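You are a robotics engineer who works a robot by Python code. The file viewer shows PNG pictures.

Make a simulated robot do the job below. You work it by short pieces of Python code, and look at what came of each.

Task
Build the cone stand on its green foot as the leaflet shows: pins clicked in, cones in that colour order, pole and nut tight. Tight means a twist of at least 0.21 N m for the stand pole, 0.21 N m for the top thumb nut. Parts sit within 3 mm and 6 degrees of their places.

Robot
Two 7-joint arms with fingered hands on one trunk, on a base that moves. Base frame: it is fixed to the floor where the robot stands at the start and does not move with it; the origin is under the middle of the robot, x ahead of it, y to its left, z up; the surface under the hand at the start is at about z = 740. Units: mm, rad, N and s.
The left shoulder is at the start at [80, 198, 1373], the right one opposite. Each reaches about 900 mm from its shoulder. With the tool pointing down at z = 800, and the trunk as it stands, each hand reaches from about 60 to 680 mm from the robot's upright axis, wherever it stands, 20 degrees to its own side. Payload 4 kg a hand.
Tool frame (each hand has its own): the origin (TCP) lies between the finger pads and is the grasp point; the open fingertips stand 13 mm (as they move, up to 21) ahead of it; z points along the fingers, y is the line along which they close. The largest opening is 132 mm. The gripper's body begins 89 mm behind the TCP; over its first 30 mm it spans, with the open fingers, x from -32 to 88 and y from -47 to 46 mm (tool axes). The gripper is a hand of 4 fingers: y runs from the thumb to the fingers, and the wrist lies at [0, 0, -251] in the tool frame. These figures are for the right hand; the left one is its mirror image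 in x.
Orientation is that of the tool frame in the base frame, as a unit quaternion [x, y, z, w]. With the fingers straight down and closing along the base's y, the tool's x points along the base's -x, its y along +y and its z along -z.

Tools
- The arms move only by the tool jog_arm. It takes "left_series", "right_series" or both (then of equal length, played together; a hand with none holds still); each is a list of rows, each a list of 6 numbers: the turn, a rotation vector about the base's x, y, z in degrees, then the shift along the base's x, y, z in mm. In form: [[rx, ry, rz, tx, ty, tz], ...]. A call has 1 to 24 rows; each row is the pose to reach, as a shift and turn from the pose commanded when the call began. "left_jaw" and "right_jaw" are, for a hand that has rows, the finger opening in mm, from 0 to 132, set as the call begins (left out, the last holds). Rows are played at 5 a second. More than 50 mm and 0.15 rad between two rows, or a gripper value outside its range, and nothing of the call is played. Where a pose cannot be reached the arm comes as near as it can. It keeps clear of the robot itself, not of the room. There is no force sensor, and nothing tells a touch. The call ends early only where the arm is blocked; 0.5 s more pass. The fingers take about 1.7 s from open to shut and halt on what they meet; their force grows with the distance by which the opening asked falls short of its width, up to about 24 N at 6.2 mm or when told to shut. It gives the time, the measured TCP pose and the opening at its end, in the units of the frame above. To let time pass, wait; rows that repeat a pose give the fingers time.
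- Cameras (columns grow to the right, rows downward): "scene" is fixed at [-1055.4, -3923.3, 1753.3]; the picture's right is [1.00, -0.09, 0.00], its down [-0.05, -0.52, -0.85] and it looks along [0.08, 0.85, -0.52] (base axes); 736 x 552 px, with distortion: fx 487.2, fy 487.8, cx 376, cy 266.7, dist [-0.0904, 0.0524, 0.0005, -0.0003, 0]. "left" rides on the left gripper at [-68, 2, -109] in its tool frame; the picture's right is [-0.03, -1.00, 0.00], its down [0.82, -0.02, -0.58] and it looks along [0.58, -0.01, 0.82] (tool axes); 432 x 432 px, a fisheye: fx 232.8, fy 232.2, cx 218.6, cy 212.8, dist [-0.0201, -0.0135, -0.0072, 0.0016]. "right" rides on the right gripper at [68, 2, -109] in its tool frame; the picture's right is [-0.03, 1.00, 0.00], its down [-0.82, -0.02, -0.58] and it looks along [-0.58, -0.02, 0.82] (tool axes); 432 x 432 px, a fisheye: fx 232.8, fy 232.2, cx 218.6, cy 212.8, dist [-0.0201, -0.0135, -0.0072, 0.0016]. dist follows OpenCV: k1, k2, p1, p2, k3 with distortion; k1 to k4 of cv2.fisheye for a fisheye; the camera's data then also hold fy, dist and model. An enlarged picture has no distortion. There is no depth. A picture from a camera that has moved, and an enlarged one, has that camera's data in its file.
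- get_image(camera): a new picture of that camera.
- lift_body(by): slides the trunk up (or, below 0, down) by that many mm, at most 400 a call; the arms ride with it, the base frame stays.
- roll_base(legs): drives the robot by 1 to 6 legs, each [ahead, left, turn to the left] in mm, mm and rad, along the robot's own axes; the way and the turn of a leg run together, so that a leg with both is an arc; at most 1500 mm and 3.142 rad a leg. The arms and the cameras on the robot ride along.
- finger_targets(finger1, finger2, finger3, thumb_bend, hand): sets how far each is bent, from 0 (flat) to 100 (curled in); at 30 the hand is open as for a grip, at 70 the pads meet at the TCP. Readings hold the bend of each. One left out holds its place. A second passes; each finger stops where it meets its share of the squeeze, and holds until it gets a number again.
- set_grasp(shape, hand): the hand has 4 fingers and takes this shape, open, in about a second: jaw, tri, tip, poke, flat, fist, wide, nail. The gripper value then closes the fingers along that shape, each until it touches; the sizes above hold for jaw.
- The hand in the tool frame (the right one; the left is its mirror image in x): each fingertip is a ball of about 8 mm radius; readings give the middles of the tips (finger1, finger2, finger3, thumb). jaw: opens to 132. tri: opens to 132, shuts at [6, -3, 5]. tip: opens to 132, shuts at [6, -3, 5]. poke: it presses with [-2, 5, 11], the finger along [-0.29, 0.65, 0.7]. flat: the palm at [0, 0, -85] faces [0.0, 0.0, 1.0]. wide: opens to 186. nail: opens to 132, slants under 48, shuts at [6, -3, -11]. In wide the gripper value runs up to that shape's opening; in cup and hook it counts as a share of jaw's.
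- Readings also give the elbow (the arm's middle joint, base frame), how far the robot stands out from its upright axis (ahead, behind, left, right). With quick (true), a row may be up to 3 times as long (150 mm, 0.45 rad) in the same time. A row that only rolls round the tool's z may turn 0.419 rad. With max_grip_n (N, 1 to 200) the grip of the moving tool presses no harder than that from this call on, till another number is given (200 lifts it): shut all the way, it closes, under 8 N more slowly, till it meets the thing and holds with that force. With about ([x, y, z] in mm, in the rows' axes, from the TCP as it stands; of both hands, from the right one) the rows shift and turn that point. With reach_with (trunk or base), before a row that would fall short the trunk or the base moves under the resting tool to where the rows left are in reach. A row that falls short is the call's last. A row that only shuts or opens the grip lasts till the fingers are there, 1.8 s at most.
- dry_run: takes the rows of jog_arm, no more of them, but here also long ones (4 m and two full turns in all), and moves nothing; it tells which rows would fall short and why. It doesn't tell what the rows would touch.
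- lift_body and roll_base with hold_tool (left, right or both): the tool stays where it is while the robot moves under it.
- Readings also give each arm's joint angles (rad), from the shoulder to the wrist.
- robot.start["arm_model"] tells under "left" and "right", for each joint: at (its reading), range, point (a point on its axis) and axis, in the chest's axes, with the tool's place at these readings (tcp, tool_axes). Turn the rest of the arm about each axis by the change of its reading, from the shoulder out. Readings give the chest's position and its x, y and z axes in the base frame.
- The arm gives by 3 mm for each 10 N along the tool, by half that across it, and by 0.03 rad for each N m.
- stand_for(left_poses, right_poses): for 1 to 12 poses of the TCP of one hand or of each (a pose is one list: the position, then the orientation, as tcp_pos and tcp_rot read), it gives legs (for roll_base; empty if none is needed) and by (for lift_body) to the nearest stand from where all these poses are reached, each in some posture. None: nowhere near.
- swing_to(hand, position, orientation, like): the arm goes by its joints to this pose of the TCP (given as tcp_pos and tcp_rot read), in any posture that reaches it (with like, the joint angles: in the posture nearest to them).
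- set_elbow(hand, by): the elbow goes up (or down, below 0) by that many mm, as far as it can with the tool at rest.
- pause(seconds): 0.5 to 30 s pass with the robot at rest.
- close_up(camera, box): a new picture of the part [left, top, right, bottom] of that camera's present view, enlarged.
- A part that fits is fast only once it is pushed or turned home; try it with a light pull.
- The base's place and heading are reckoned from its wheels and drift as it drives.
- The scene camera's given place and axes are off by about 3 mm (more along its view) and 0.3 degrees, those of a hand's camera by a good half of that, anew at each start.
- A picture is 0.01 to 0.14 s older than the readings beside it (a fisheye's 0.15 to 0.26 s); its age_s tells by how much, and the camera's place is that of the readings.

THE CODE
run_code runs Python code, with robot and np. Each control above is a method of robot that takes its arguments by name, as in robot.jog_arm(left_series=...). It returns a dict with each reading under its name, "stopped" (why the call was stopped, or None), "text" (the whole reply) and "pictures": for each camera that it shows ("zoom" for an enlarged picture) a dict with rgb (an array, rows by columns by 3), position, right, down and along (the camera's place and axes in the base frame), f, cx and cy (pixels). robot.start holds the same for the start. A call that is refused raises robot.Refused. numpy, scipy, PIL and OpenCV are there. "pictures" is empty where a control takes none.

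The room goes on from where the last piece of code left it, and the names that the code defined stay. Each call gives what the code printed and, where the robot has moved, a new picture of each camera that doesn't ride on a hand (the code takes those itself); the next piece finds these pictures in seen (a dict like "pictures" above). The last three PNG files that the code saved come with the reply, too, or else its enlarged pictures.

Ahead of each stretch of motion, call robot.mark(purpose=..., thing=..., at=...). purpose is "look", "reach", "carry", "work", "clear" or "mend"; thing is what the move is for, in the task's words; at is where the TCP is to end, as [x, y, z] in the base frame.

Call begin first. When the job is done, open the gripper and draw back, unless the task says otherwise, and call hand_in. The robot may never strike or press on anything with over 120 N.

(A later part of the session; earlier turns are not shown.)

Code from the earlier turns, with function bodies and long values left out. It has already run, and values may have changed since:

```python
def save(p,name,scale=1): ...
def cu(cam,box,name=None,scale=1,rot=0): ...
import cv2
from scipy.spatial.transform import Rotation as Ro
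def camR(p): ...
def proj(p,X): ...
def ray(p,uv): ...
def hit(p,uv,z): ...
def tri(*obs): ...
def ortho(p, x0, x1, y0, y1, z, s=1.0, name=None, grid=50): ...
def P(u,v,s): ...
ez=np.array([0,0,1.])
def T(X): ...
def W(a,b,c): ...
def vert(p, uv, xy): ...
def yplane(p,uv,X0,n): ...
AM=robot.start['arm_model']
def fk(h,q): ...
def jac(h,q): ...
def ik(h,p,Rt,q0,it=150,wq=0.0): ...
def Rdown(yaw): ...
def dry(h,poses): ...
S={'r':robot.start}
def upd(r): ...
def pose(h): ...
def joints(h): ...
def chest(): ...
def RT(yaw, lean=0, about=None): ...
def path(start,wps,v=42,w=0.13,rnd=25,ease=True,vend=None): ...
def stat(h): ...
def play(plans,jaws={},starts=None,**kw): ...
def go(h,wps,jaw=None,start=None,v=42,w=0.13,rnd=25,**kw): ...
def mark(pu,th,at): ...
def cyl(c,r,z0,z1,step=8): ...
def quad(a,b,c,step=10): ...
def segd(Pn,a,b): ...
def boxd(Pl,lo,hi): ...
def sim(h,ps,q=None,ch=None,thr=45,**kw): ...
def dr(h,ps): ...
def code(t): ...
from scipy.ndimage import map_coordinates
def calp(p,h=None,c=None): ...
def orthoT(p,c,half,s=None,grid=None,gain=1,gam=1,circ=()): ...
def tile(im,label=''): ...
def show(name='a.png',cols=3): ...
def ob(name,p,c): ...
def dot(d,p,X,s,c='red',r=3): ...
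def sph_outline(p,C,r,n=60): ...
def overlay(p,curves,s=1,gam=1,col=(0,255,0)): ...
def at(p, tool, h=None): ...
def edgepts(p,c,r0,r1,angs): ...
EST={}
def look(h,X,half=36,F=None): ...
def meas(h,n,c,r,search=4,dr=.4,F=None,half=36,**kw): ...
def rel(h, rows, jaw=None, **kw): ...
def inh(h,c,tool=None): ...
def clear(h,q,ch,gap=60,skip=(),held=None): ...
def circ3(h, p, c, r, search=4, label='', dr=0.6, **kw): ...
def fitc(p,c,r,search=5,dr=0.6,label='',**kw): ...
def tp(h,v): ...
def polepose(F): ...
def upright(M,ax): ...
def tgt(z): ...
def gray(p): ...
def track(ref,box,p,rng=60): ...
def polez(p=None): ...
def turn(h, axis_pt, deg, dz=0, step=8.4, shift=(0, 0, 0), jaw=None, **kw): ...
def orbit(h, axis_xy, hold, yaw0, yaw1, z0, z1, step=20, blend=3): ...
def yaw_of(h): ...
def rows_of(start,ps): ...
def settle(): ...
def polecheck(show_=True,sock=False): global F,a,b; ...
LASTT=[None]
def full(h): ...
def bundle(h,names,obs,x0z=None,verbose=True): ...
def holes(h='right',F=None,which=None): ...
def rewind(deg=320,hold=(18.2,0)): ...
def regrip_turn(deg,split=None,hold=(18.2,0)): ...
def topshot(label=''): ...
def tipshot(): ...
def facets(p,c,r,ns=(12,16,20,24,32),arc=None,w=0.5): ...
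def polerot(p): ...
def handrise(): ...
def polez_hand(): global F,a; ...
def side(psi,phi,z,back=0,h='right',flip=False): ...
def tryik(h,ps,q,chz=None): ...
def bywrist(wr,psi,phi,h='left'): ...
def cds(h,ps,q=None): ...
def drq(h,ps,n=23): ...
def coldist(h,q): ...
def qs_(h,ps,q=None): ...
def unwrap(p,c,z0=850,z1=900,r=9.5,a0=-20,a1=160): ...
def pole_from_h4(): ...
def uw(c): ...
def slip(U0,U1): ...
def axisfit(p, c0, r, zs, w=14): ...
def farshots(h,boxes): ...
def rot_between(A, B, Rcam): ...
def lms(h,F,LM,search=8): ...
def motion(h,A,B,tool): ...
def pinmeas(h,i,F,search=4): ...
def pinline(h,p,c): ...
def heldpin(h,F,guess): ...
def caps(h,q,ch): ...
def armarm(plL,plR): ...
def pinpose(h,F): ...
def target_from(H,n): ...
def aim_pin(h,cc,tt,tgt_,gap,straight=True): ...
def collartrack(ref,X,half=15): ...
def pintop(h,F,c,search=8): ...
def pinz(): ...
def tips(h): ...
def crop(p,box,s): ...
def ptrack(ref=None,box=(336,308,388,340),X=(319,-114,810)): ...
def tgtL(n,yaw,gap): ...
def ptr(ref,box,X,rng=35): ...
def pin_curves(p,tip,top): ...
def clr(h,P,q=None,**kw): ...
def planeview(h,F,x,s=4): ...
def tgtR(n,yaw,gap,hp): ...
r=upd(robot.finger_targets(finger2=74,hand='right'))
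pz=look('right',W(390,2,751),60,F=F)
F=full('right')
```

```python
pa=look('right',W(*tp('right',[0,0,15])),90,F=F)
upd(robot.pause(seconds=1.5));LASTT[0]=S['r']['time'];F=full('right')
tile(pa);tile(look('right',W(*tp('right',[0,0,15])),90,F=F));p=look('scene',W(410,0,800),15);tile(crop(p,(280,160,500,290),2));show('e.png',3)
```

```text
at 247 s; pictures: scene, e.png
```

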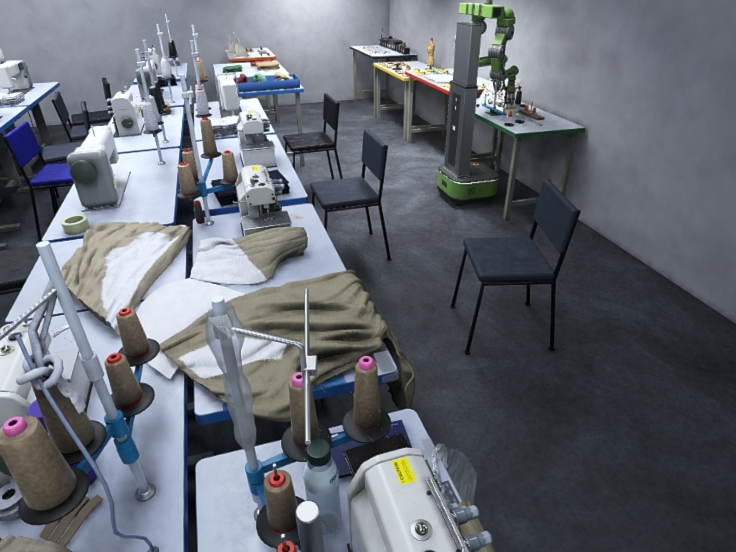

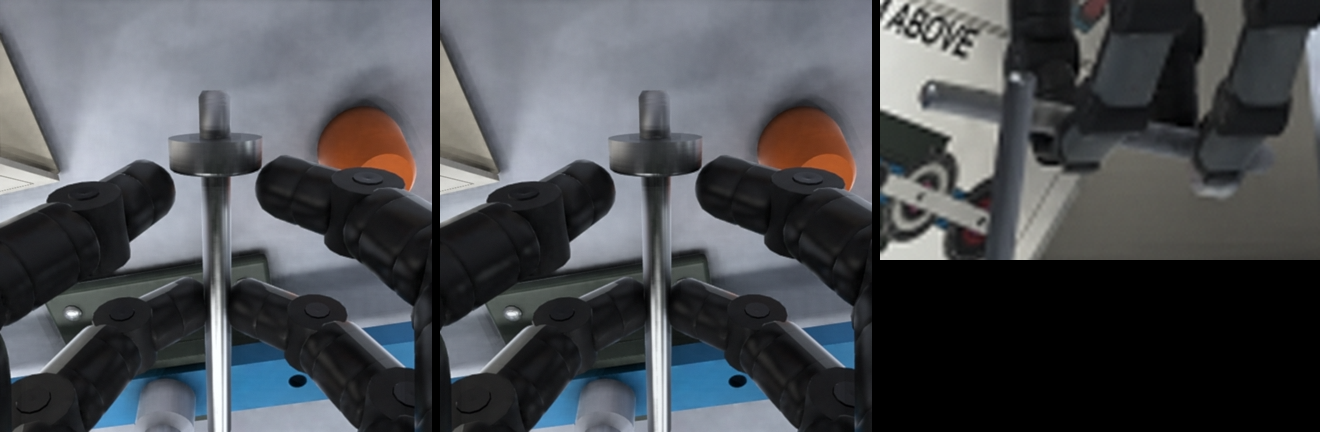

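```python
print(AM['right']['range'],AM['left']['range'])
pz=look('right',W(*tp('right',[-18,0,5])),110,F=F)
def pin_model(p,tip,a):
    # tip: base frame; a: unit vector from the tenon's tip to the top
    u=np.cross(a,[0.3,0.5,0.81]);u/=np.linalg.norm(u);v=np.cross(a,u);an=np.linspace(0,2*np.pi,48)
    return [proj(p,np.array([tip+a*s+r*(u*np.cos(k)+v*np.sin(k)) for k in an])) for s,r in ((0,3),(10.5,11.8),(17.5,11.8),(103.2,4))]
def pin_in_tool(th,s,y=0,yaw=0,z0=4.0):
    d=np.array([np.cos(np.radians(th)),np.radians(yaw),np.sin(np.radians(th))]);d/=np.linalg.norm(d)
    return np.array([-18,y,z0])+d*(s+17.5),-d
tp_,a_=pin_in_tool(14,42)
tile(overlay(pz,pin_model(pz,EST['right'][0]+EST['right'][1]@tp_,EST['right'][1]@a_),s=2,gam=.7))
p=look('scene',W(410,0,800),15);im=overlay(p,pin_model(p,EST['right'][0]+EST['right'][1]@tp_,EST['right'][1]@a_),s=3,gam=.7).crop((840,480,1500,870));tile(im)
show('e.png',2)
def tilted(yaw,th): 
    M=RT(yaw);return Ro.from_rotvec(M[:,1]*np.radians(-(90-th))).as_matrix()@M
M=tilted(0,14);print(T(M@a_))
for yw in (20,0,-20,-40,-60):
    M=tilted(yw,14);P=(W(319.1,-24,794)-M@tp_,M)
    pl=path(EST['right'],[(W(420,-20,870),tilted(yw,55)),P],w=.145);print(yw,T(P[0]));q=sim('right',pl,gap=20,thr=30)
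```

```text
[[-1.8675, 1.8675], [-1.15192, 2.16421], [-0.45379, 1.65806], [0.03491, 2.56563], [-2.86234, 2.86234], [-2.86234, 2.86234], [-3.00197, 3.00197]] [[-1.8675, 1.8675], [-1.15192, 2.16421], [-0.45379, 1.65806], [0.03491, 2.56563], [-2.86234, 2.86234], [-2.86234, 2.86234], [-3.00197, 3.00197]]
[ 0. -0.  1.]
20 [326.84 -21.18 837.  ]
right 12 rows; ik err 2.2 q [-0.56  0.71 -0.21  0.26  2.08  2.86 -2.7 ] {'leaflet': (-43, 'wrist', 8), 'pole': (5, 'fing', 11), 'bar': (26, 'fing', 11)}
0 [327.34 -24.   837.  ]
right 11 rows; ik err 0.2 q [-0.35  0.35  0.34  0.08  2.25  2.84 -2.57] {'pole': (21, 'fing', 10), 'pin2': (17, 'wrist', 10), 'bar': (24, 'fing', 10), 'or1': (15, 'cam', 10)}
-20 [326.84 -26.82 837.  ]
right 11 rows; ik err 0.1 q [-0.13  0.06  0.64  0.12  2.39  2.84 -2.46] {'pole': (28, 'fing', 10), 'pin2': (0, 'wrist', 10), 'bar': (24, 'fing', 10), 'or1': (0, 'cam', 10), 'pin1s': (26, 'fing', 10)}
-40 [325.41 -29.29 837.  ]
right 12 rows; ik err 0.1 q [ 0.1  -0.21  0.79  0.3   2.53  2.84 -2.34] {'bar': (24, 'fing', 11), 'or1': (5, 'cam', 11), 'pin1s': (7, 'fing', 11)}
-60 [323.22 -31.13 837.  ]
right 14 rows; ik err 0.1 q [ 0.36 -0.42  0.75  0.62  2.62  2.86 -2.24] {'bar': (24, 'fing', 13), 'pin1s': (-6, 'fing', 13)}
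at 247 s; pictures: e.png
```

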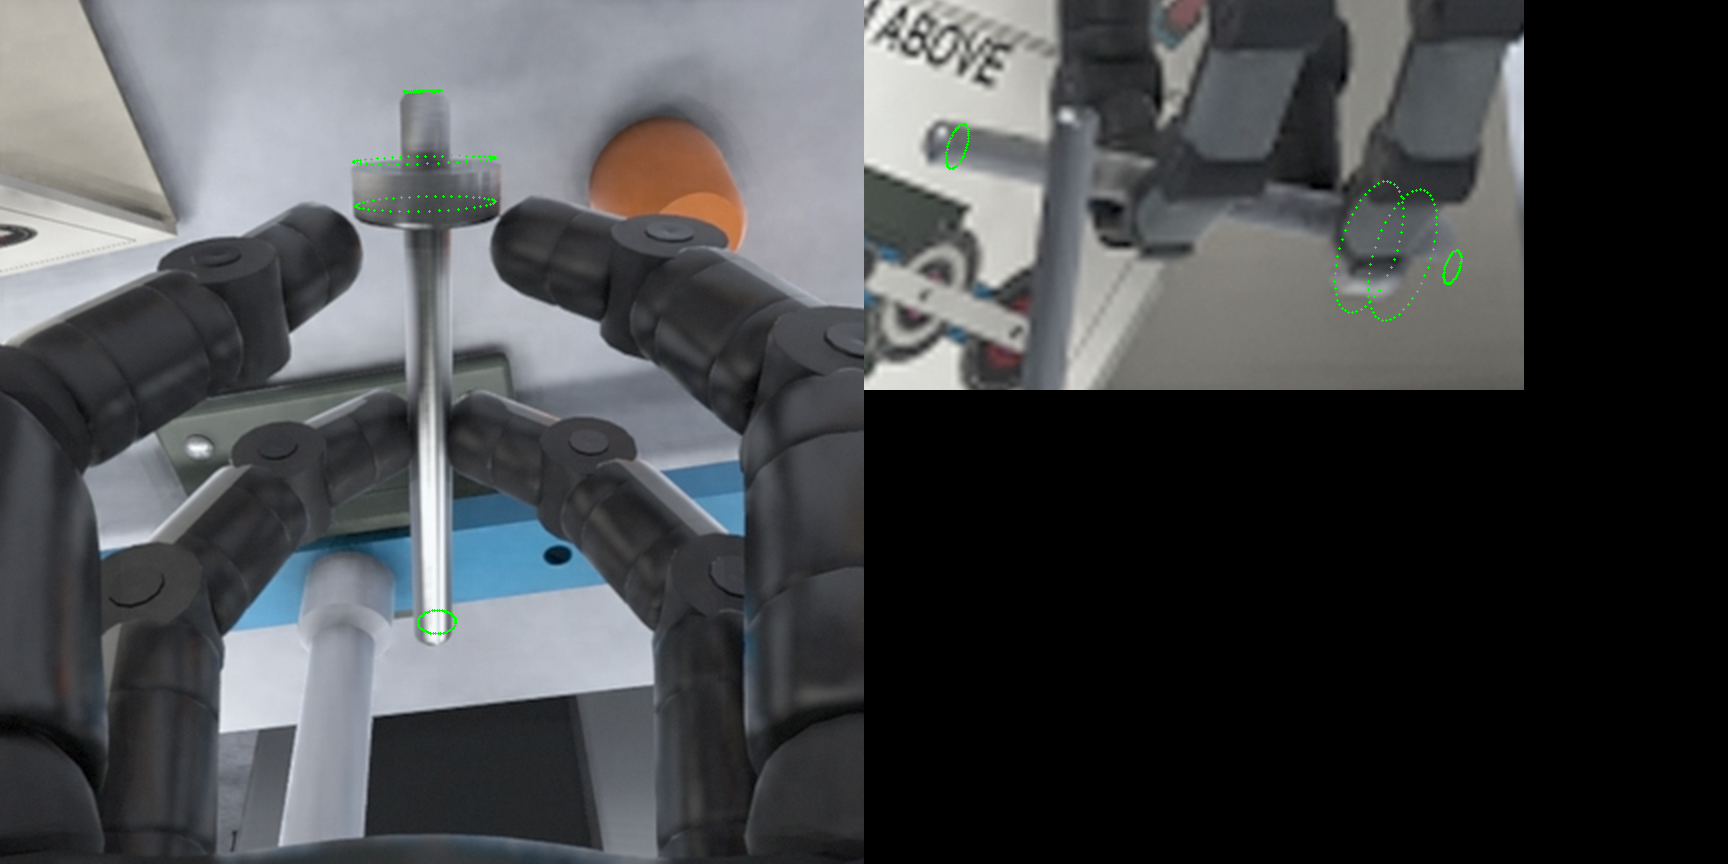

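```python
tp_,a_=pin_in_tool(10,40.5)
rng=np.random.default_rng(0)
def sols(h,P,dz=0,n=40,ch=None,**kw):
    ch=ch or chest();ch=(ch[0]+ez*dz,ch[1]);lo,hi=np.array(AM[h]['range']).T;out=[]
    for i in range(n):
        q,e,pts=ik(h,ch[1].T@(P[0]-ch[0]),ch[1].T@P[1],lo+(hi-lo)*rng.random(7),it=120)
        if e<1: 
            c=clear(h,q,ch,**kw);k=min(c,key=lambda n:c[n][0]);out.append((round(min((q-lo).min(),(hi-q).min()),2),q.round(2),round(coldist(h,q)),k,round(c[k][0]),c[k][1]))
    return sorted(out,key=lambda o:-o[0])
for yw in (3,):
  for dz in (0,-60,-120,-180):
    M=tilted(yw,10);P=(W(319.1,-24,782)-M@tp_,M)
    print(yw,dz);[print('  ',o) for o in [o for o in sols('right',P,dz,60,gap=20) if o[1][5]>0 and o[1][4]>0][:3]]
for yw in (215,225):
    M=tilted(yw,10);P=(W(319.1,-24,782)-M@tp_,M);print(yw);[print('  ',o) for o in sols('right',P,0,40,gap=20)[:4]]
```

```text
3 0
3 -60
3 -120
3 -180
215
   (np.float64(0.32), array([-0.14, -0.76, -0.13,  1.42, -0.89,  1.1 , -1.59]), 92, 'bar', 10, 'fing')
   (np.float64(0.25), array([-0.14, -0.73, -0.21,  1.45, -0.89,  1.1 , -1.59]), 92, 'bar', 11, 'fing')
   (np.float64(0.23), array([-0.14, -0.71, -0.23,  1.46, -0.89,  1.1 , -1.58]), 92, 'bar', 11, 'fing')
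   (np.float64(0.17), array([-0.14, -0.98,  0.34,  1.12, -0.88,  1.15, -1.63]), 92, 'bar', 10, 'fing')
225
   (np.float64(0.23), array([-0.57, -0.69, -0.23,  1.48, -0.54,  1.  , -1.69]), 136, 'pin1s', 5, 'fing')
   (np.float64(0.22), array([-0.57, -0.93,  0.27,  1.18, -0.55,  1.04, -1.71]), 136, 'pin1s', 5, 'fing')
   (np.float64(0.21), array([-0.58, -0.69, -0.24,  1.49, -0.54,  1.  , -1.69]), 136, 'pin1s', 4, 'fing')
   (np.float64(0.17), array([-0.57, -0.67, -0.28,  1.51, -0.54,  1.  , -1.69]), 136, 'pin1s', 5, 'fing')
at 247 s; pictures: none, as the robot has not moved
```

```python
Ml=EST['right'][1];uu=T(Ml[:,0]);uu[2]=0;uu/=np.linalg.norm(uu)
def arcpose(P1,th,d=32,up=0):
    t=np.radians(th);C=np.array([2,878.5]) if th<45 else np.array([4,876.5])
    u,z=C+4*np.array([np.sin(t),np.cos(t)])+d*np.array([np.cos(t),-np.sin(t)])
    return W(P1[0]+uu[0]*u,P1[1]+uu[1]*u,z+up)-Ml@np.array([-18,0,4.]),Ml
P1=(319.4,-114)
hv=arcpose(P1,10,34,up=8)
pl=path(EST['right'],[(W(420,-45,885),None),(hv[0]+W(15,0,6),None),hv],rnd=20,v=36)
sim('right',pl+[arcpose(P1,t) for t in (30,50,70,81)],gap=20);cds('right',pl+[arcpose(P1,t) for t in (30,50,70,81)])
mark('mend','pin',arcpose(P1,81)[0])
play({'right':pl},starts={'right':EST['right']})
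F=full('right');pz=look('right',W(*tp('right',[-30,0,5])),90,F=F)
tile(overlay(pz,[proj(pz,np.array([W(319.4+r*np.cos(a),-114+r*np.sin(a),z) for a in np.linspace(0,6.28,30)])) for r,z in ((4,876.5),(11.8,790.8))],s=2,gam=.7));p=look('scene',W(340,-114,860),15);tile(crop(p,(250,150,500,400),3));show('e.png',2)
```

```text
right 11 rows; ik err 0.3 q [-0.26 -1.1   0.82  1.79  2.57  1.83 -1.72] {'pin1s': (8, 'fing', 10)}
column 102 5
right T [ 371.32 -123.99  887.1 ] yaw -9.41 z [  0.04   0.22 -57.3 ] gap 21.4 q [-0.19 -1.11  0.93  1.81  2.49  1.99 -1.87] chest [ 134.73   42.09 1404.5 ] t 248.7 None
at 249 s; pictures: scene, e.png
```

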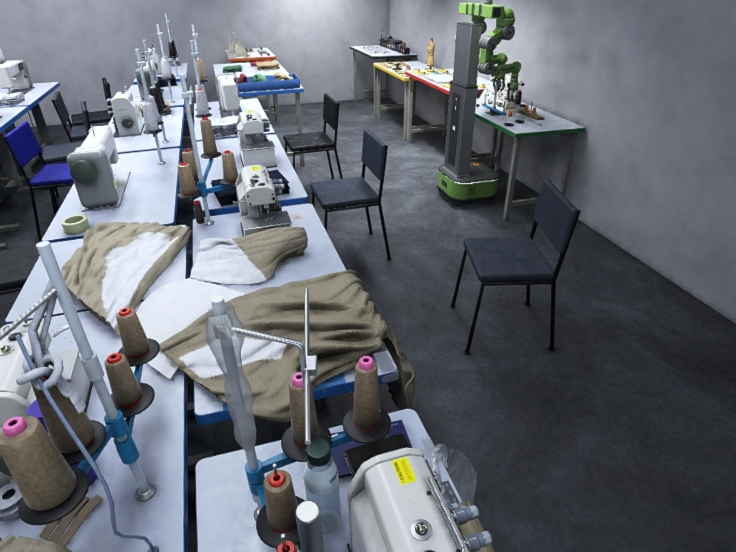

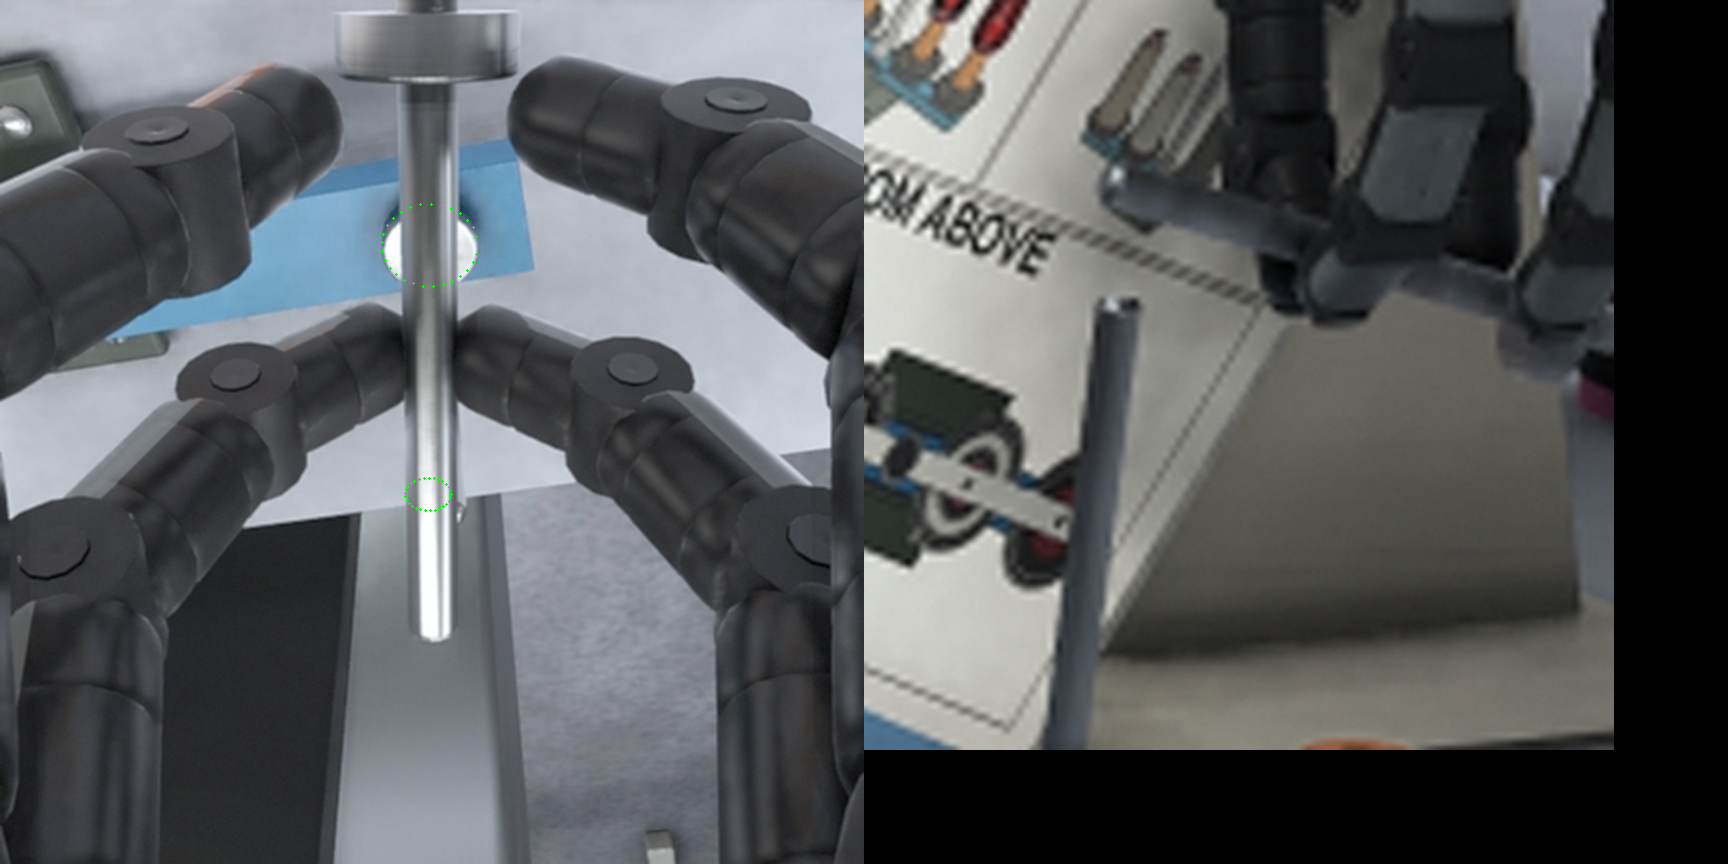

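```python
def sc_line(p,c,zs,w=9):
    # centre of a thin upright rod in the scene picture, as an offset (mm, picture right) from the point list
    g=cv2.GaussianBlur(p['rgb'].astype(np.float32),(0,0),.7);o=[]
    for z in zs:
        u,v=proj(p,W(c[0],c[1],z));s=np.linalg.norm(proj(p,W(c[0],c[1],z)+np.array(p['right']))-[u,v]);k=np.arange(-w*s,w*s,.25);hw=int(round(4*s/.25))
        d=np.linalg.norm(np.stack([np.gradient(map_coordinates(g[...,j],[np.full_like(k,v),u+k],order=1)) for j in range(3)]),axis=0)
        sc=d[:-2*hw]+d[2*hw:];o.append(k[np.argmax(sc)+hw]/s)
    return np.array(o)
zs=np.arange(796,876,6.)
print('pin1',sc_line(p,(319.4,-114),zs));p5=look('scene',W(318,196,840),15);print('pin5',sc_line(p5,(318.9,196.7),zs))
tile(overlay(p,[proj(p,np.array([W(319.4,-114,z) for z in np.arange(790.8,880,87.7/8)]))]+pin_model(p,EST['right'][0]+Ml@tp_,Ml@a_),s=3).crop((750,450,1500,1200)))
pz=look('right',W(319.4,-114,877),25,F=F);tile(orthoT(pz,(319.4,-114,876.5),12,grid=2,gam=.8));show('e.png',2)
```

```text
pin1 [-3.02 -3.84 -3.57 -3.31 -3.72 -3.45 -3.73 -3.87 -3.6   3.41 -4.42 -4.15
 -4.43 -4.7 ]
pin5 [-2.93 -2.5  -2.65 -2.79 -2.37 -2.52 -2.52 -2.81 -2.39 -2.54 -2.68 -2.83
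 -2.41 -2.27]
at 249 s; pictures: e.png
```

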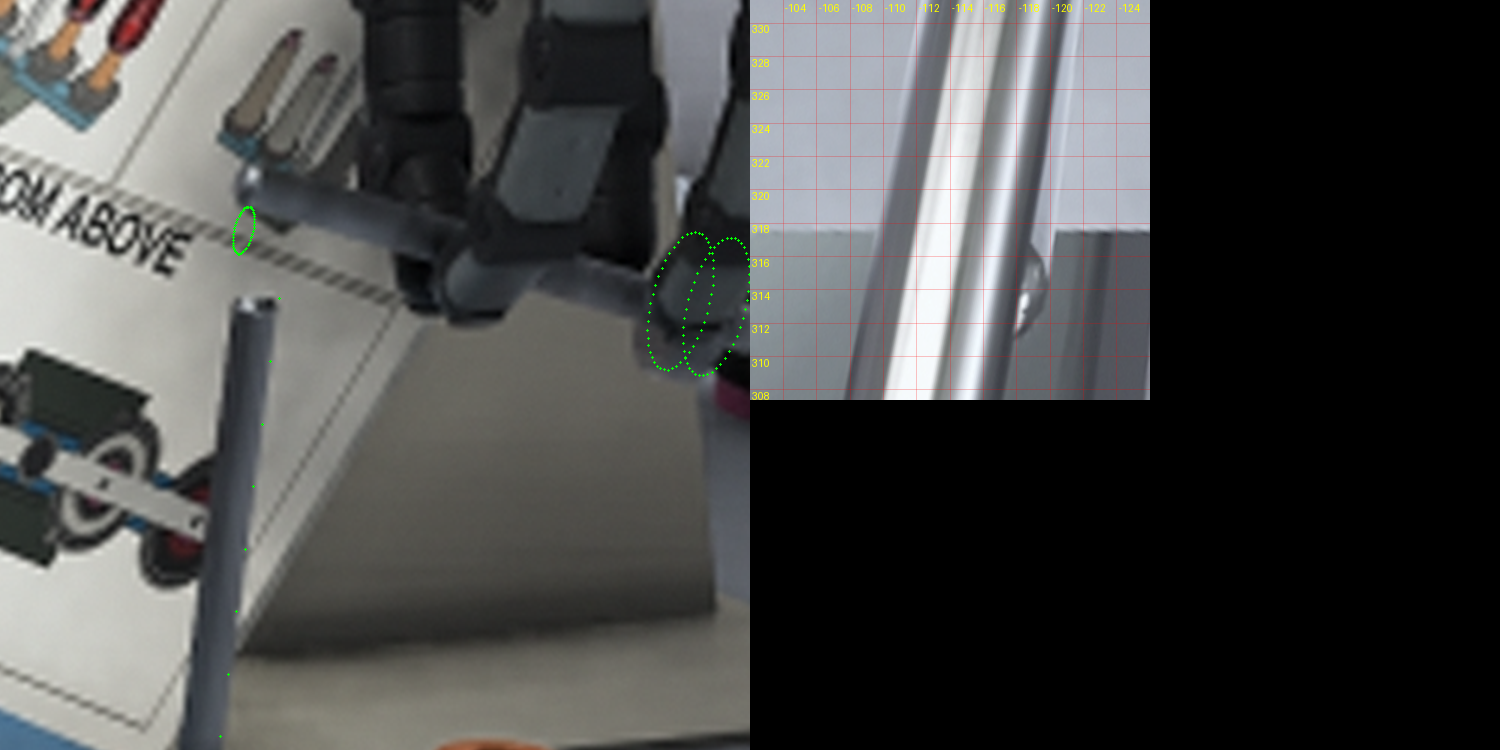

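```python
P1=(316.5,-115.6)
ps=[arcpose(P1,15,32,up=6)]+[arcpose(P1,t) for t in (18,27,36,46)]
play({'right':ps},starts={'right':EST['right']});tips('right')
F=full('right');pz=look('right',W(*tp('right',[-20,0,5])),90,F=F)
tile(overlay(pz,[],s=1.7,gam=.7));p=look('scene',W(340,-114,860),15);tile(crop(p,(250,150,500,400),3));show('e.png',2)
```

```text
right T [ 363.27 -122.87  861.4 ] yaw -9.41 z [ -0.09   0.13 -57.3 ] gap 21.4 q [-0.23 -1.09  0.85  1.79  2.54  1.89 -1.78] chest [ 134.71   41.99 1404.6 ] t 250.7 None
right tips [[18.5, 18.1, 4.3], [-17.5, 5.0, 2.9], [-18.4, -8.0, 3.8], [18.2, -17.6, 5.4]]
at 251 s; pictures: scene, e.png
```

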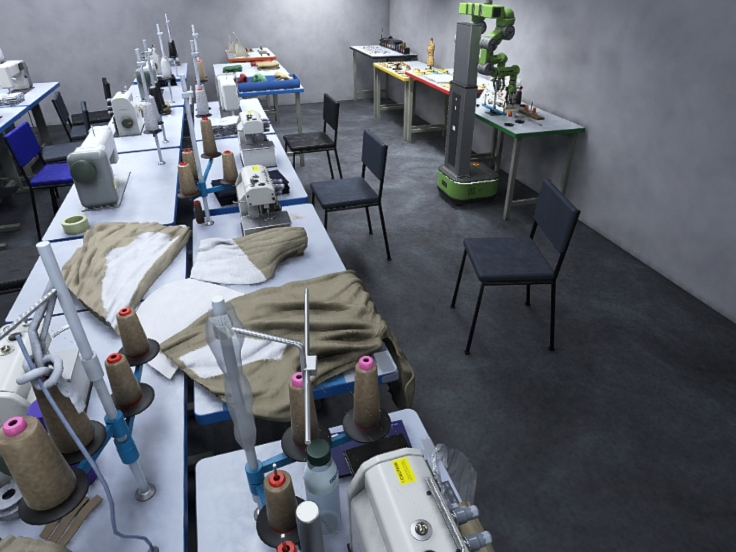

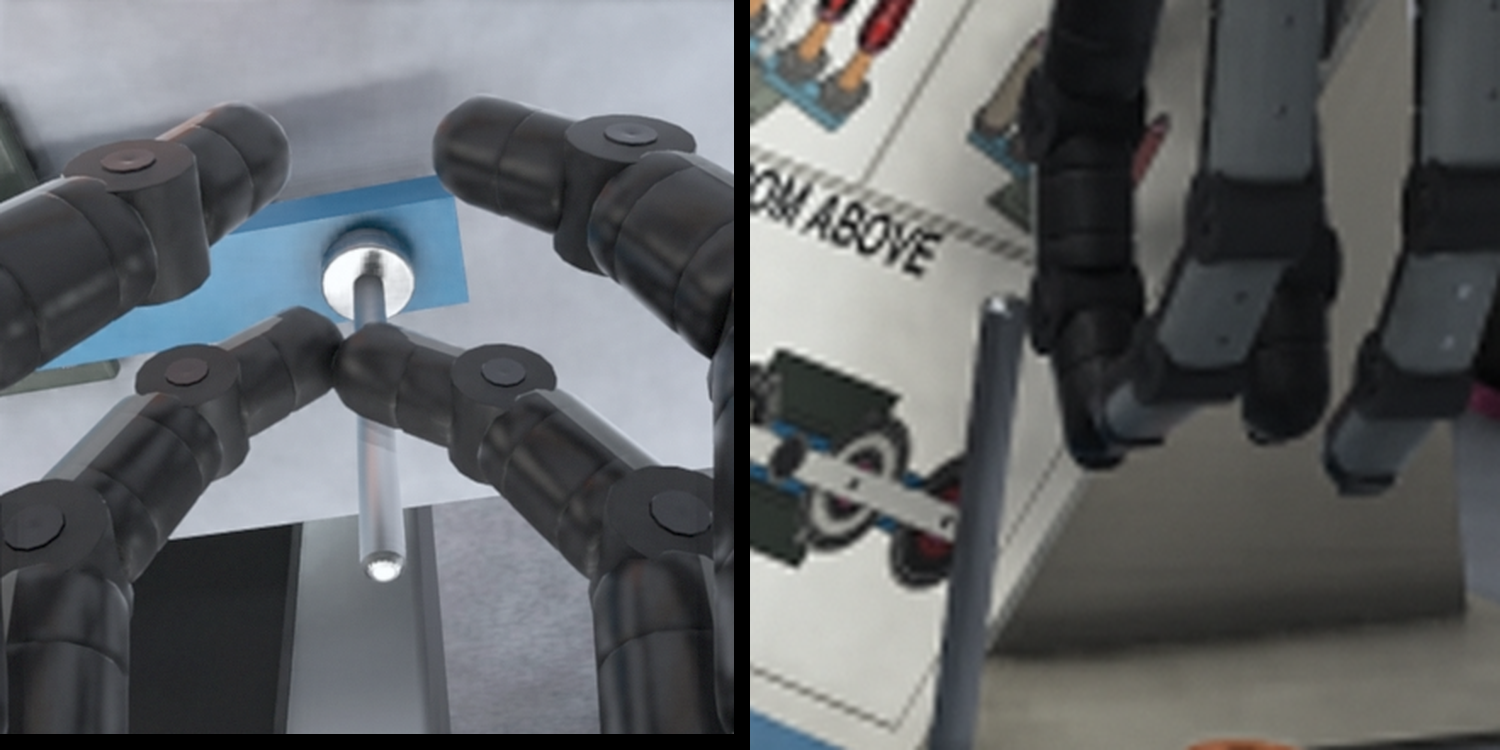

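```python
tile(overlay(F,[],s=1.7));tile(look('scene',W(430,-150,780),30));FL=full('left');tile(FL);show('e.png',2)
```

```text
at 251 s; pictures: e.png
```

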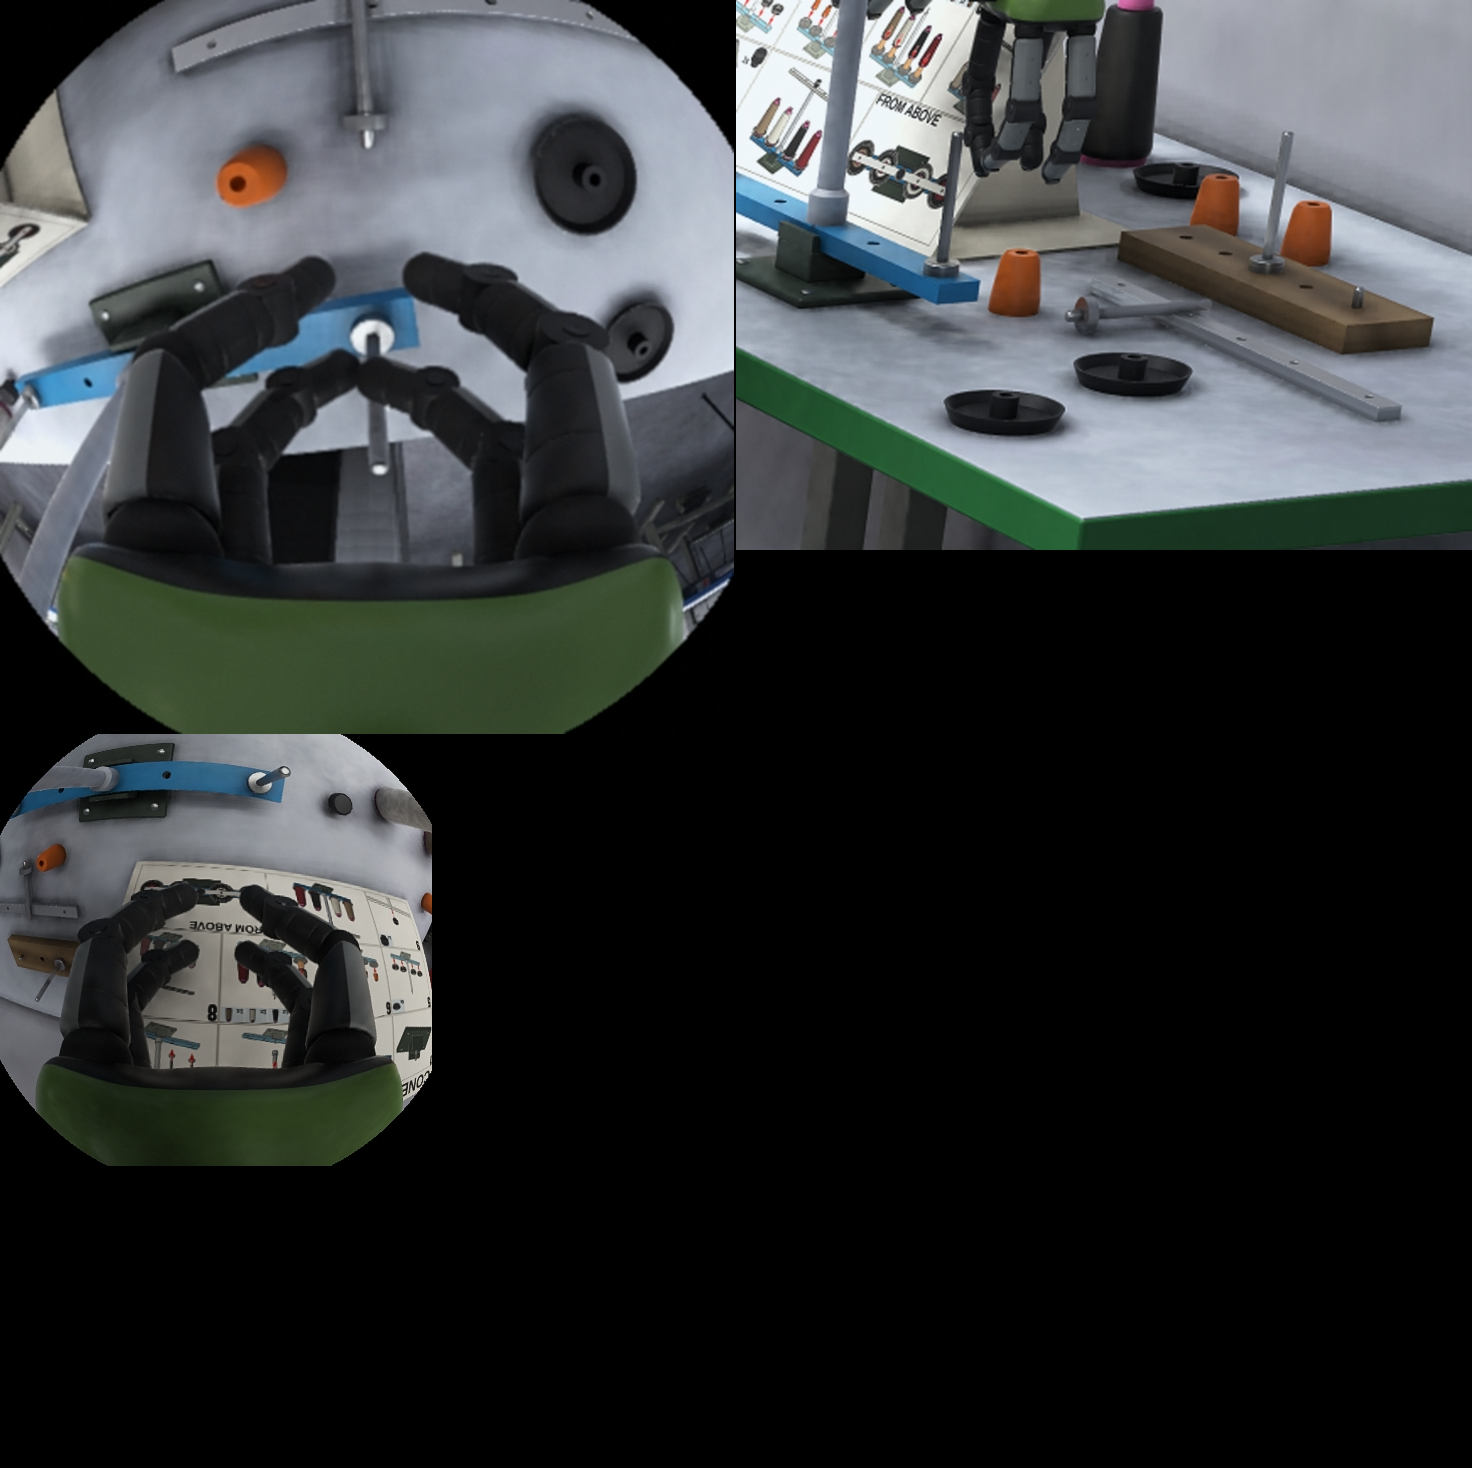

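```python
pz=look('right',W(465,-138,753),75,F=F);tile(orthoT(pz,(470,-140,753),62,s=5,grid=10,gam=.8));show('e.png')
def level(psi,tilt=90):
    # tool pointing along azimuth psi, tipped by `tilt` from straight down, camera side up
    M=RT(psi);return Ro.from_rotvec(M[:,1]*np.radians(tilt)).as_matrix()@M
print(T(level(33)[:,2]),T(level(33)[:,0]))
tipT=np.array([-18-9.5-17.5,0,4.5])
gp=(W(462,-138,757.5),RT(-8));q0=ik('right',chest()[1].T@(gp[0]-chest()[0]),chest()[1].T@gp[1],joints('right'))[0];print(q0)
Pe=(W(319.1,-24,784.3+12)-level(33)@tipT,level(33));print(T(Pe[0]))
for wps in ([(W(462,-150,830),RT(-12)),(W(470,-230,900),level(-30,35)),(W(440,-270,930),level(-30,70)),(W(390,-200,950),level(0,90)),(W(335,-60,945),level(30)),(Pe[0]+ez*60,Pe[1]),Pe],):
    pl=path(gp,wps,rnd=25,w=.14);q=sim('right',pl,q=q0,gap=4,held=((-46,-12,-8),(62,12,17)))
    qq=q0;ch=chest()
    for P in pl[::2]:
        qq,e,pts=ik('right',ch[1].T@(P[0]-ch[0]),ch[1].T@P[1],qq);print(T(P[0]).round(),qq.round(2),round(e),round(coldist('right',qq)),T(ch[0]+ch[1]@pts[3]).round())
```

```text
[ 0.84  0.54 -0.  ] [0. 0. 1.]
[-0.07 -0.6   0.69  1.29  2.64  1.65 -1.86]
[315.33 -26.45 841.3 ]
right 24 rows; ik err 0.2 q [-0.07 -0.64 -0.23  1.3  -0.95  1.41  1.39] {'pole': (37, 'fing', 22), 'bar': (11, 'held', 23), 'or1': (37, 'fing', 0), 'pin1s': (13, 'fing', 20)}
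[ 462. -141.  778.] [-0.06 -0.64  0.74  1.34  2.61  1.72 -1.88] 0 87 [ 165. -159. 1107.]
[ 463. -162.  839.] [-0.01 -0.81  0.85  1.53  2.54  1.81 -1.87] 0 76 [ 136. -157. 1122.]
[ 466. -194.  868.] [ 0.01 -0.95  0.79  1.75  2.55  1.54 -1.64] 0 71 [  86. -154. 1135.]
[ 468. -225.  895.] [ 0.01 -1.04  0.68  1.9   2.49  1.23 -1.34] 0 71 [  44. -154. 1149.]
[ 458. -246.  912.] [-0.05 -1.09  0.49  1.99  2.26  0.87 -0.88] 0 81 [   1. -168. 1167.]
[ 445. -263.  925.] [-0.15 -1.03  0.24  2.01  1.66  0.72 -0.19] 0 95 [ -22. -192. 1175.]
[ 426. -250.  936.] [-0.37 -0.99  0.03  1.99  1.11  0.86  0.33] 0 123 [ -27. -250. 1187.]
[ 404. -220.  944.] [-0.45 -0.98 -0.07  1.91  0.61  0.95  0.72] 0 128 [ -28. -272. 1198.]
[ 380. -173.  949.] [-0.46 -0.97 -0.13  1.83  0.19  1.04  0.98] 0 126 [ -29. -277. 1201.]
[ 351. -101.  946.] [-0.35 -0.97 -0.14  1.81 -0.29  1.02  1.31] 0 116 [ -42. -251. 1203.]
[323. -41. 916.] [-0.16 -0.88 -0.17  1.69 -0.79  1.16  1.53] 0 94 [ -41. -197. 1183.]
[315. -27. 853.] [-0.07 -0.68 -0.23  1.38 -0.94  1.37  1.42] 0 84 [  -1. -171. 1142.]
at 251 s; pictures: e.png
```

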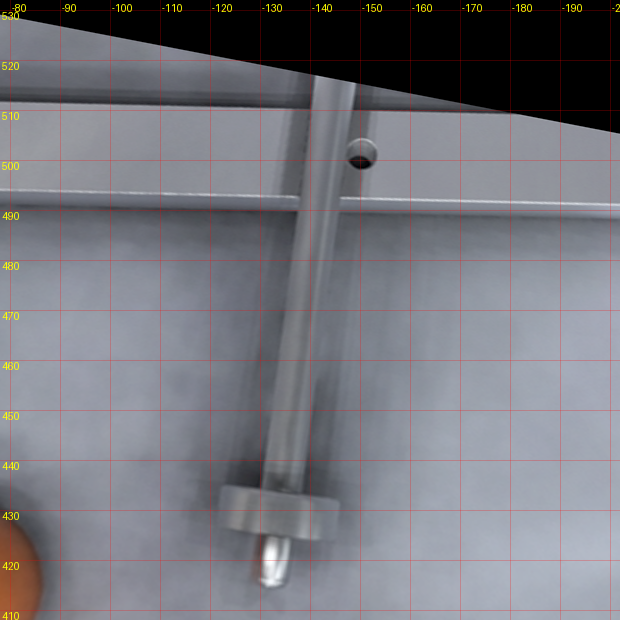

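```python
Mg=level(-7.7,3);gq=W(460.8,-137.9,753.3)-Mg@np.array([0,0,4.7])
mark('mend','pin',gq)
go('right',[(W(425,-134,850),None),(gq+ez*26,Mg)],jaw=22,start=EST['right'],rnd=20,v=36)
F=full('right');pz=look('right',W(460,-138,753),80,F=F);print(T(EST['right'][0]));tips('right')
tile(orthoT(pz,(465,-138,753.3),55,s=6,grid=10,gam=.8,circ=[(*T(gq+Mg@np.array([x,0,4.7]))[:2],8) for x in (-18,18)]));show('e.png')
```

```text
right T [ 461.5  -134.71  784.1 ] yaw -7.80 z [  2.7   -0.49 -57.23] gap 21.6 q [-0.1  -0.68  0.72  1.41  2.62  1.68 -1.84] chest [ 135.16   41.27 1403.8 ] t 253.1 None
[ 461.34 -134.91  784.11]
right tips [[18.1, 19.1, 5.0], [-17.8, 19.4, 4.8], [-18.0, -17.8, 4.9], [18.5, -19.2, 5.2]]
at 254 s; pictures: scene, e.png
```

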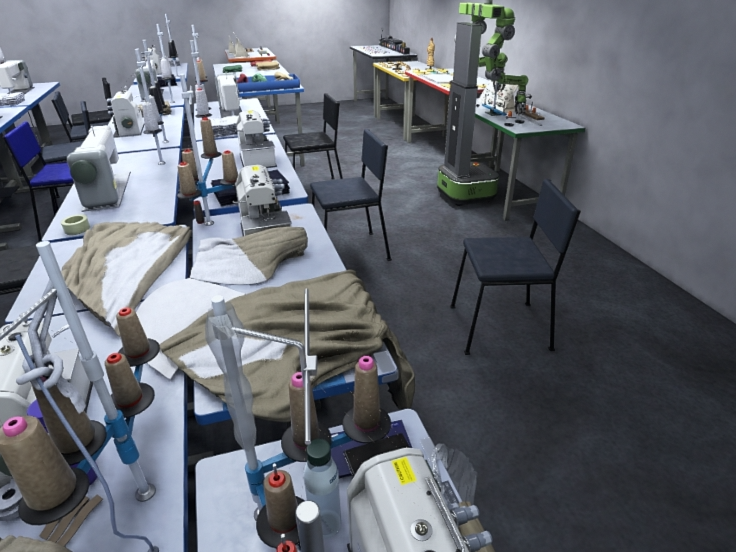

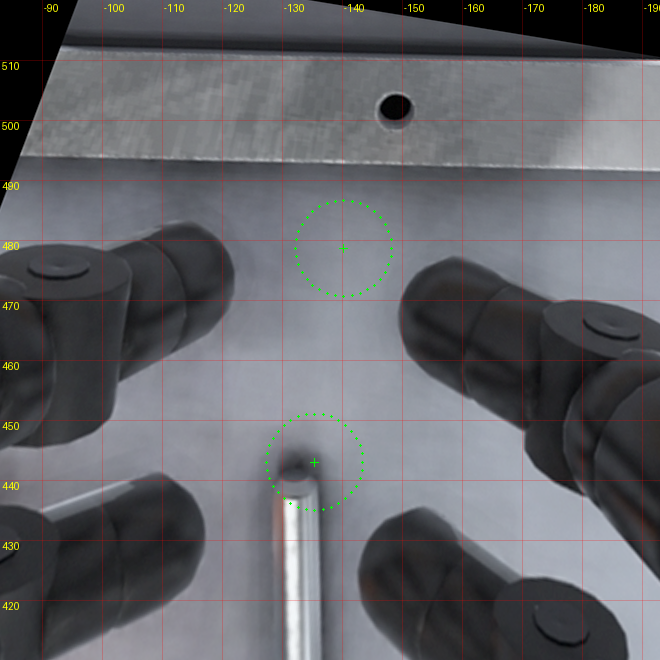

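```python
tile(overlay(F,[],s=1.7));tile(look('scene',W(420,-150,770),15));show('e.png',2)
```

```text
at 254 s; pictures: e.png
```

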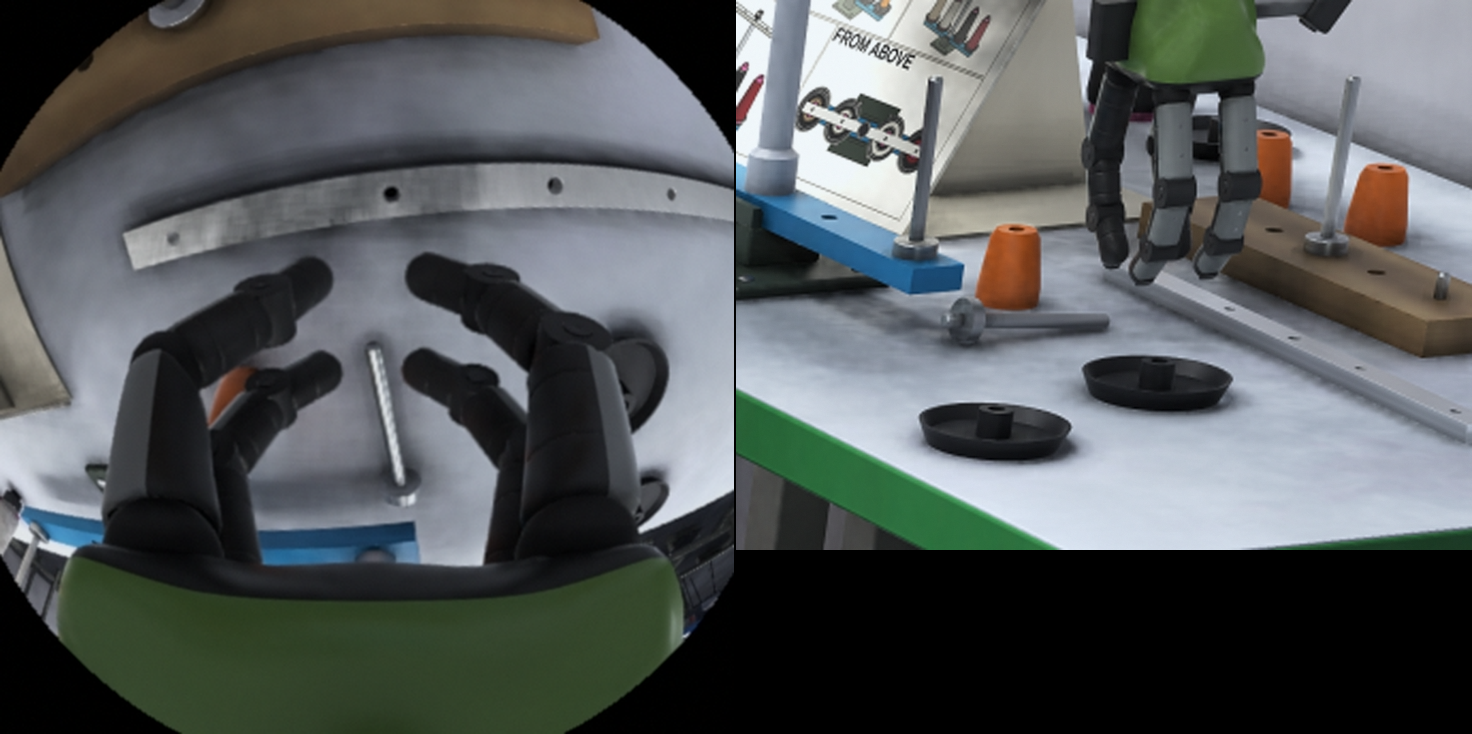

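```python
pa=look('scene',W(420,-150,770),15)
upd(robot.set_grasp(shape='nail',hand='right'));tips('right')
Mg=RT(0);hq=W(380,-133,800)
go('right',[(W(440,-134,803),RT(-4)),(hq,Mg)],jaw=20,start=EST['right'],rnd=15,v=30);tips('right')
F=full('right');tips('right');pz=look('right',W(390,-133,750),80,F=F);print(T(EST['right'][0]))
tile(orthoT(pz,(390,-133,749),60,s=6,grid=10,gam=.8));p=look('scene',W(420,-150,770),15);print(track(pa,(205,295,380,345),p,20));tile(crop(p,(150,150,450,370),3));show('e.png',2)
```

```text
right tips [[17.8, 72.8, 6.0], [-18.0, 72.9, 5.2], [-17.8, -72.6, 5.4], [17.6, -72.8, 5.8]]
right T [ 381.67 -133.94  800.7 ] yaw -0.45 z [  0.01   0.11 -57.3 ] gap 51.8 q [-0.13 -0.93  0.76  1.6   2.62  1.71 -1.96] chest [ 134.75   41.26 1403.8 ] t 256.1 None
right tips [[17.9, 28.0, -10.5], [-18.2, 28.9, -10.0], [-17.9, -26.6, -11.3], [18.3, -39.1, -1.0]]
right tips [[17.7, 17.8, -11.1], [-17.9, 17.9, -10.5], [-18.5, -18.5, -10.6], [18.0, -19.7, -11.6]]
[ 381.55 -134.05  800.31]
(array([0.07, 0.34]), np.float32(0.9586504))
at 257 s; pictures: scene, e.png
```

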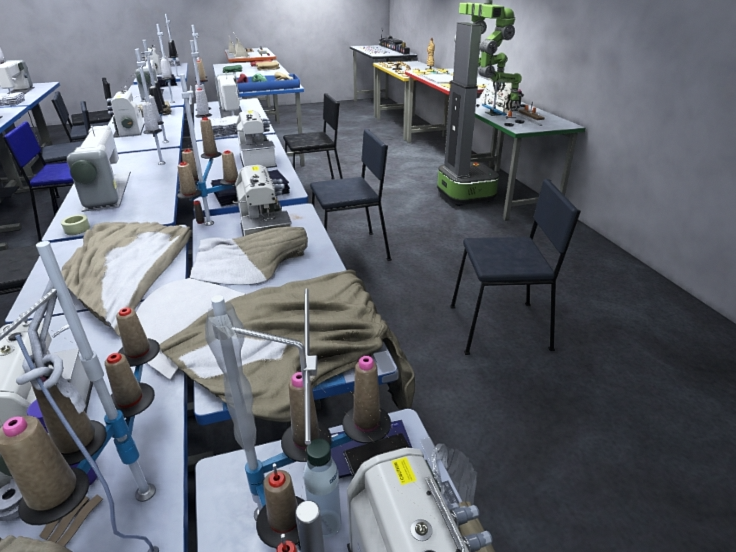

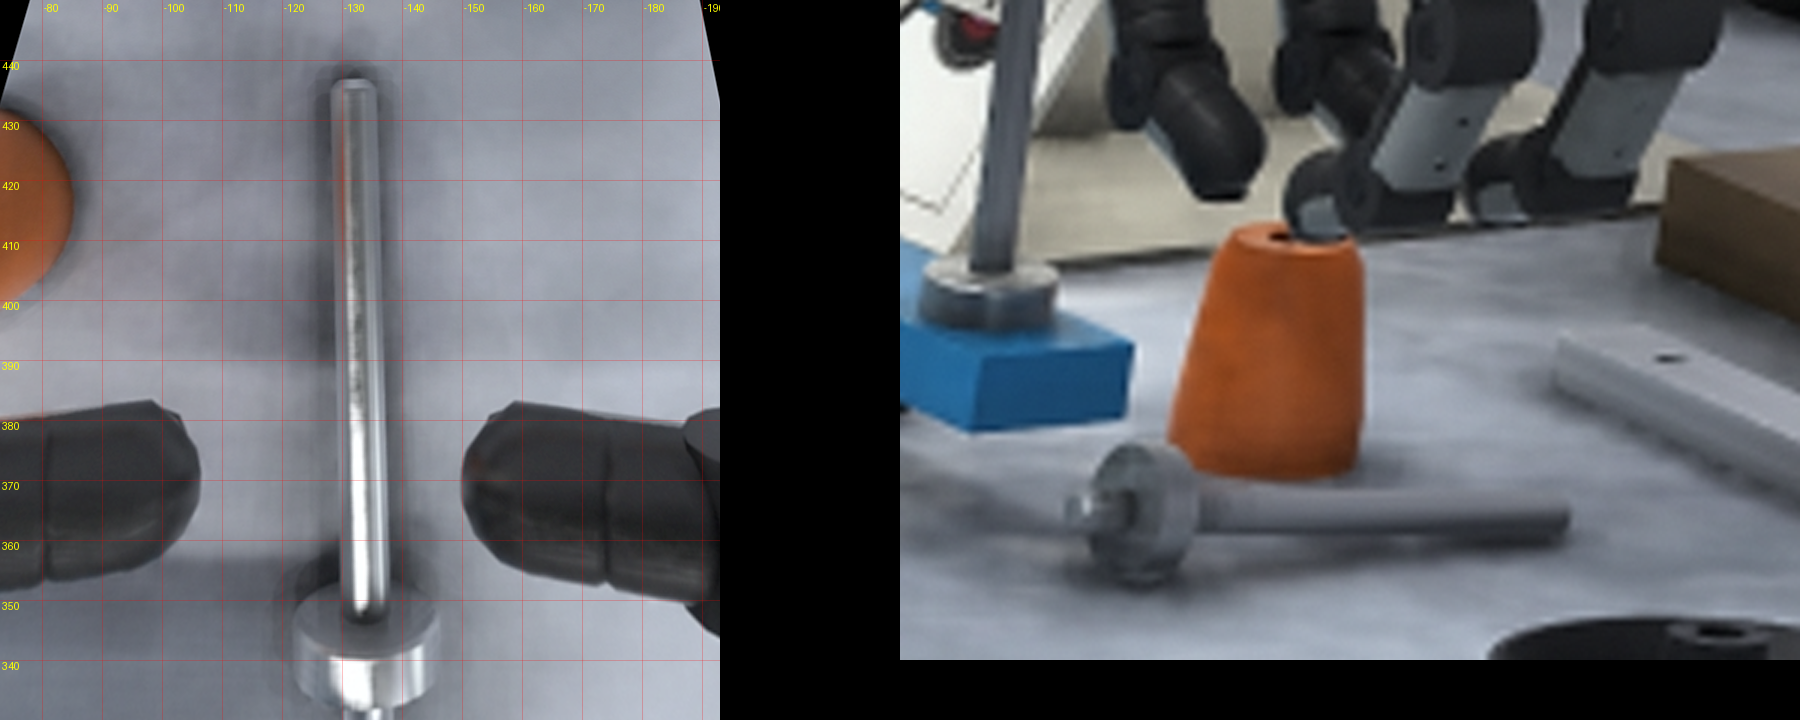

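```python
Mg=level(1.2,-3.5);gq=W(376.6,-133.3,749.4)-Mg@np.array([0,0,-11.])
mark('mend','pin',gq)
go('right',[(gq+ez*20,Mg),(gq,Mg)],start=EST['right'],rnd=8,v=18);tips('right')
F=full('right');pz=look('right',W(380,-133,750),70,F=F);print(T(EST['right'][0]),T(gq),tp('right',[18,0,-11]),tp('right',[-18,0,-11]))
tile(orthoT(pz,(380,-133,749.5),45,s=7,grid=10,gam=.8,circ=[(*tp('right',[x,y,-11])[:2],8) for x in (-18,18) for y in (-18,18)]));p=look('scene',W(420,-150,770),15);tile(crop(p,(150,150,450,370),3));show('e.png',2)
```

```text
right T [ 372.87 -131.62  739.4 ] yaw 1.40 z [ -3.58  -0.1  -57.19] gap 19.2 q [-0.14 -0.78  0.64  1.41  2.68  1.6  -1.93] chest [ 134.85   41.24 1403.8 ] t 258.2 None
right tips [[17.7, 17.8, -11.1], [-17.9, 17.9, -10.5], [-18.5, -18.5, -10.6], [17.8, -17.7, -11.1]]
[ 373.33 -131.45  740.03] [ 375.93 -133.31  738.42] [ 391.97 -130.94  749.9 ] [ 356.05 -131.9   752.11]
at 259 s; pictures: scene, e.png
```

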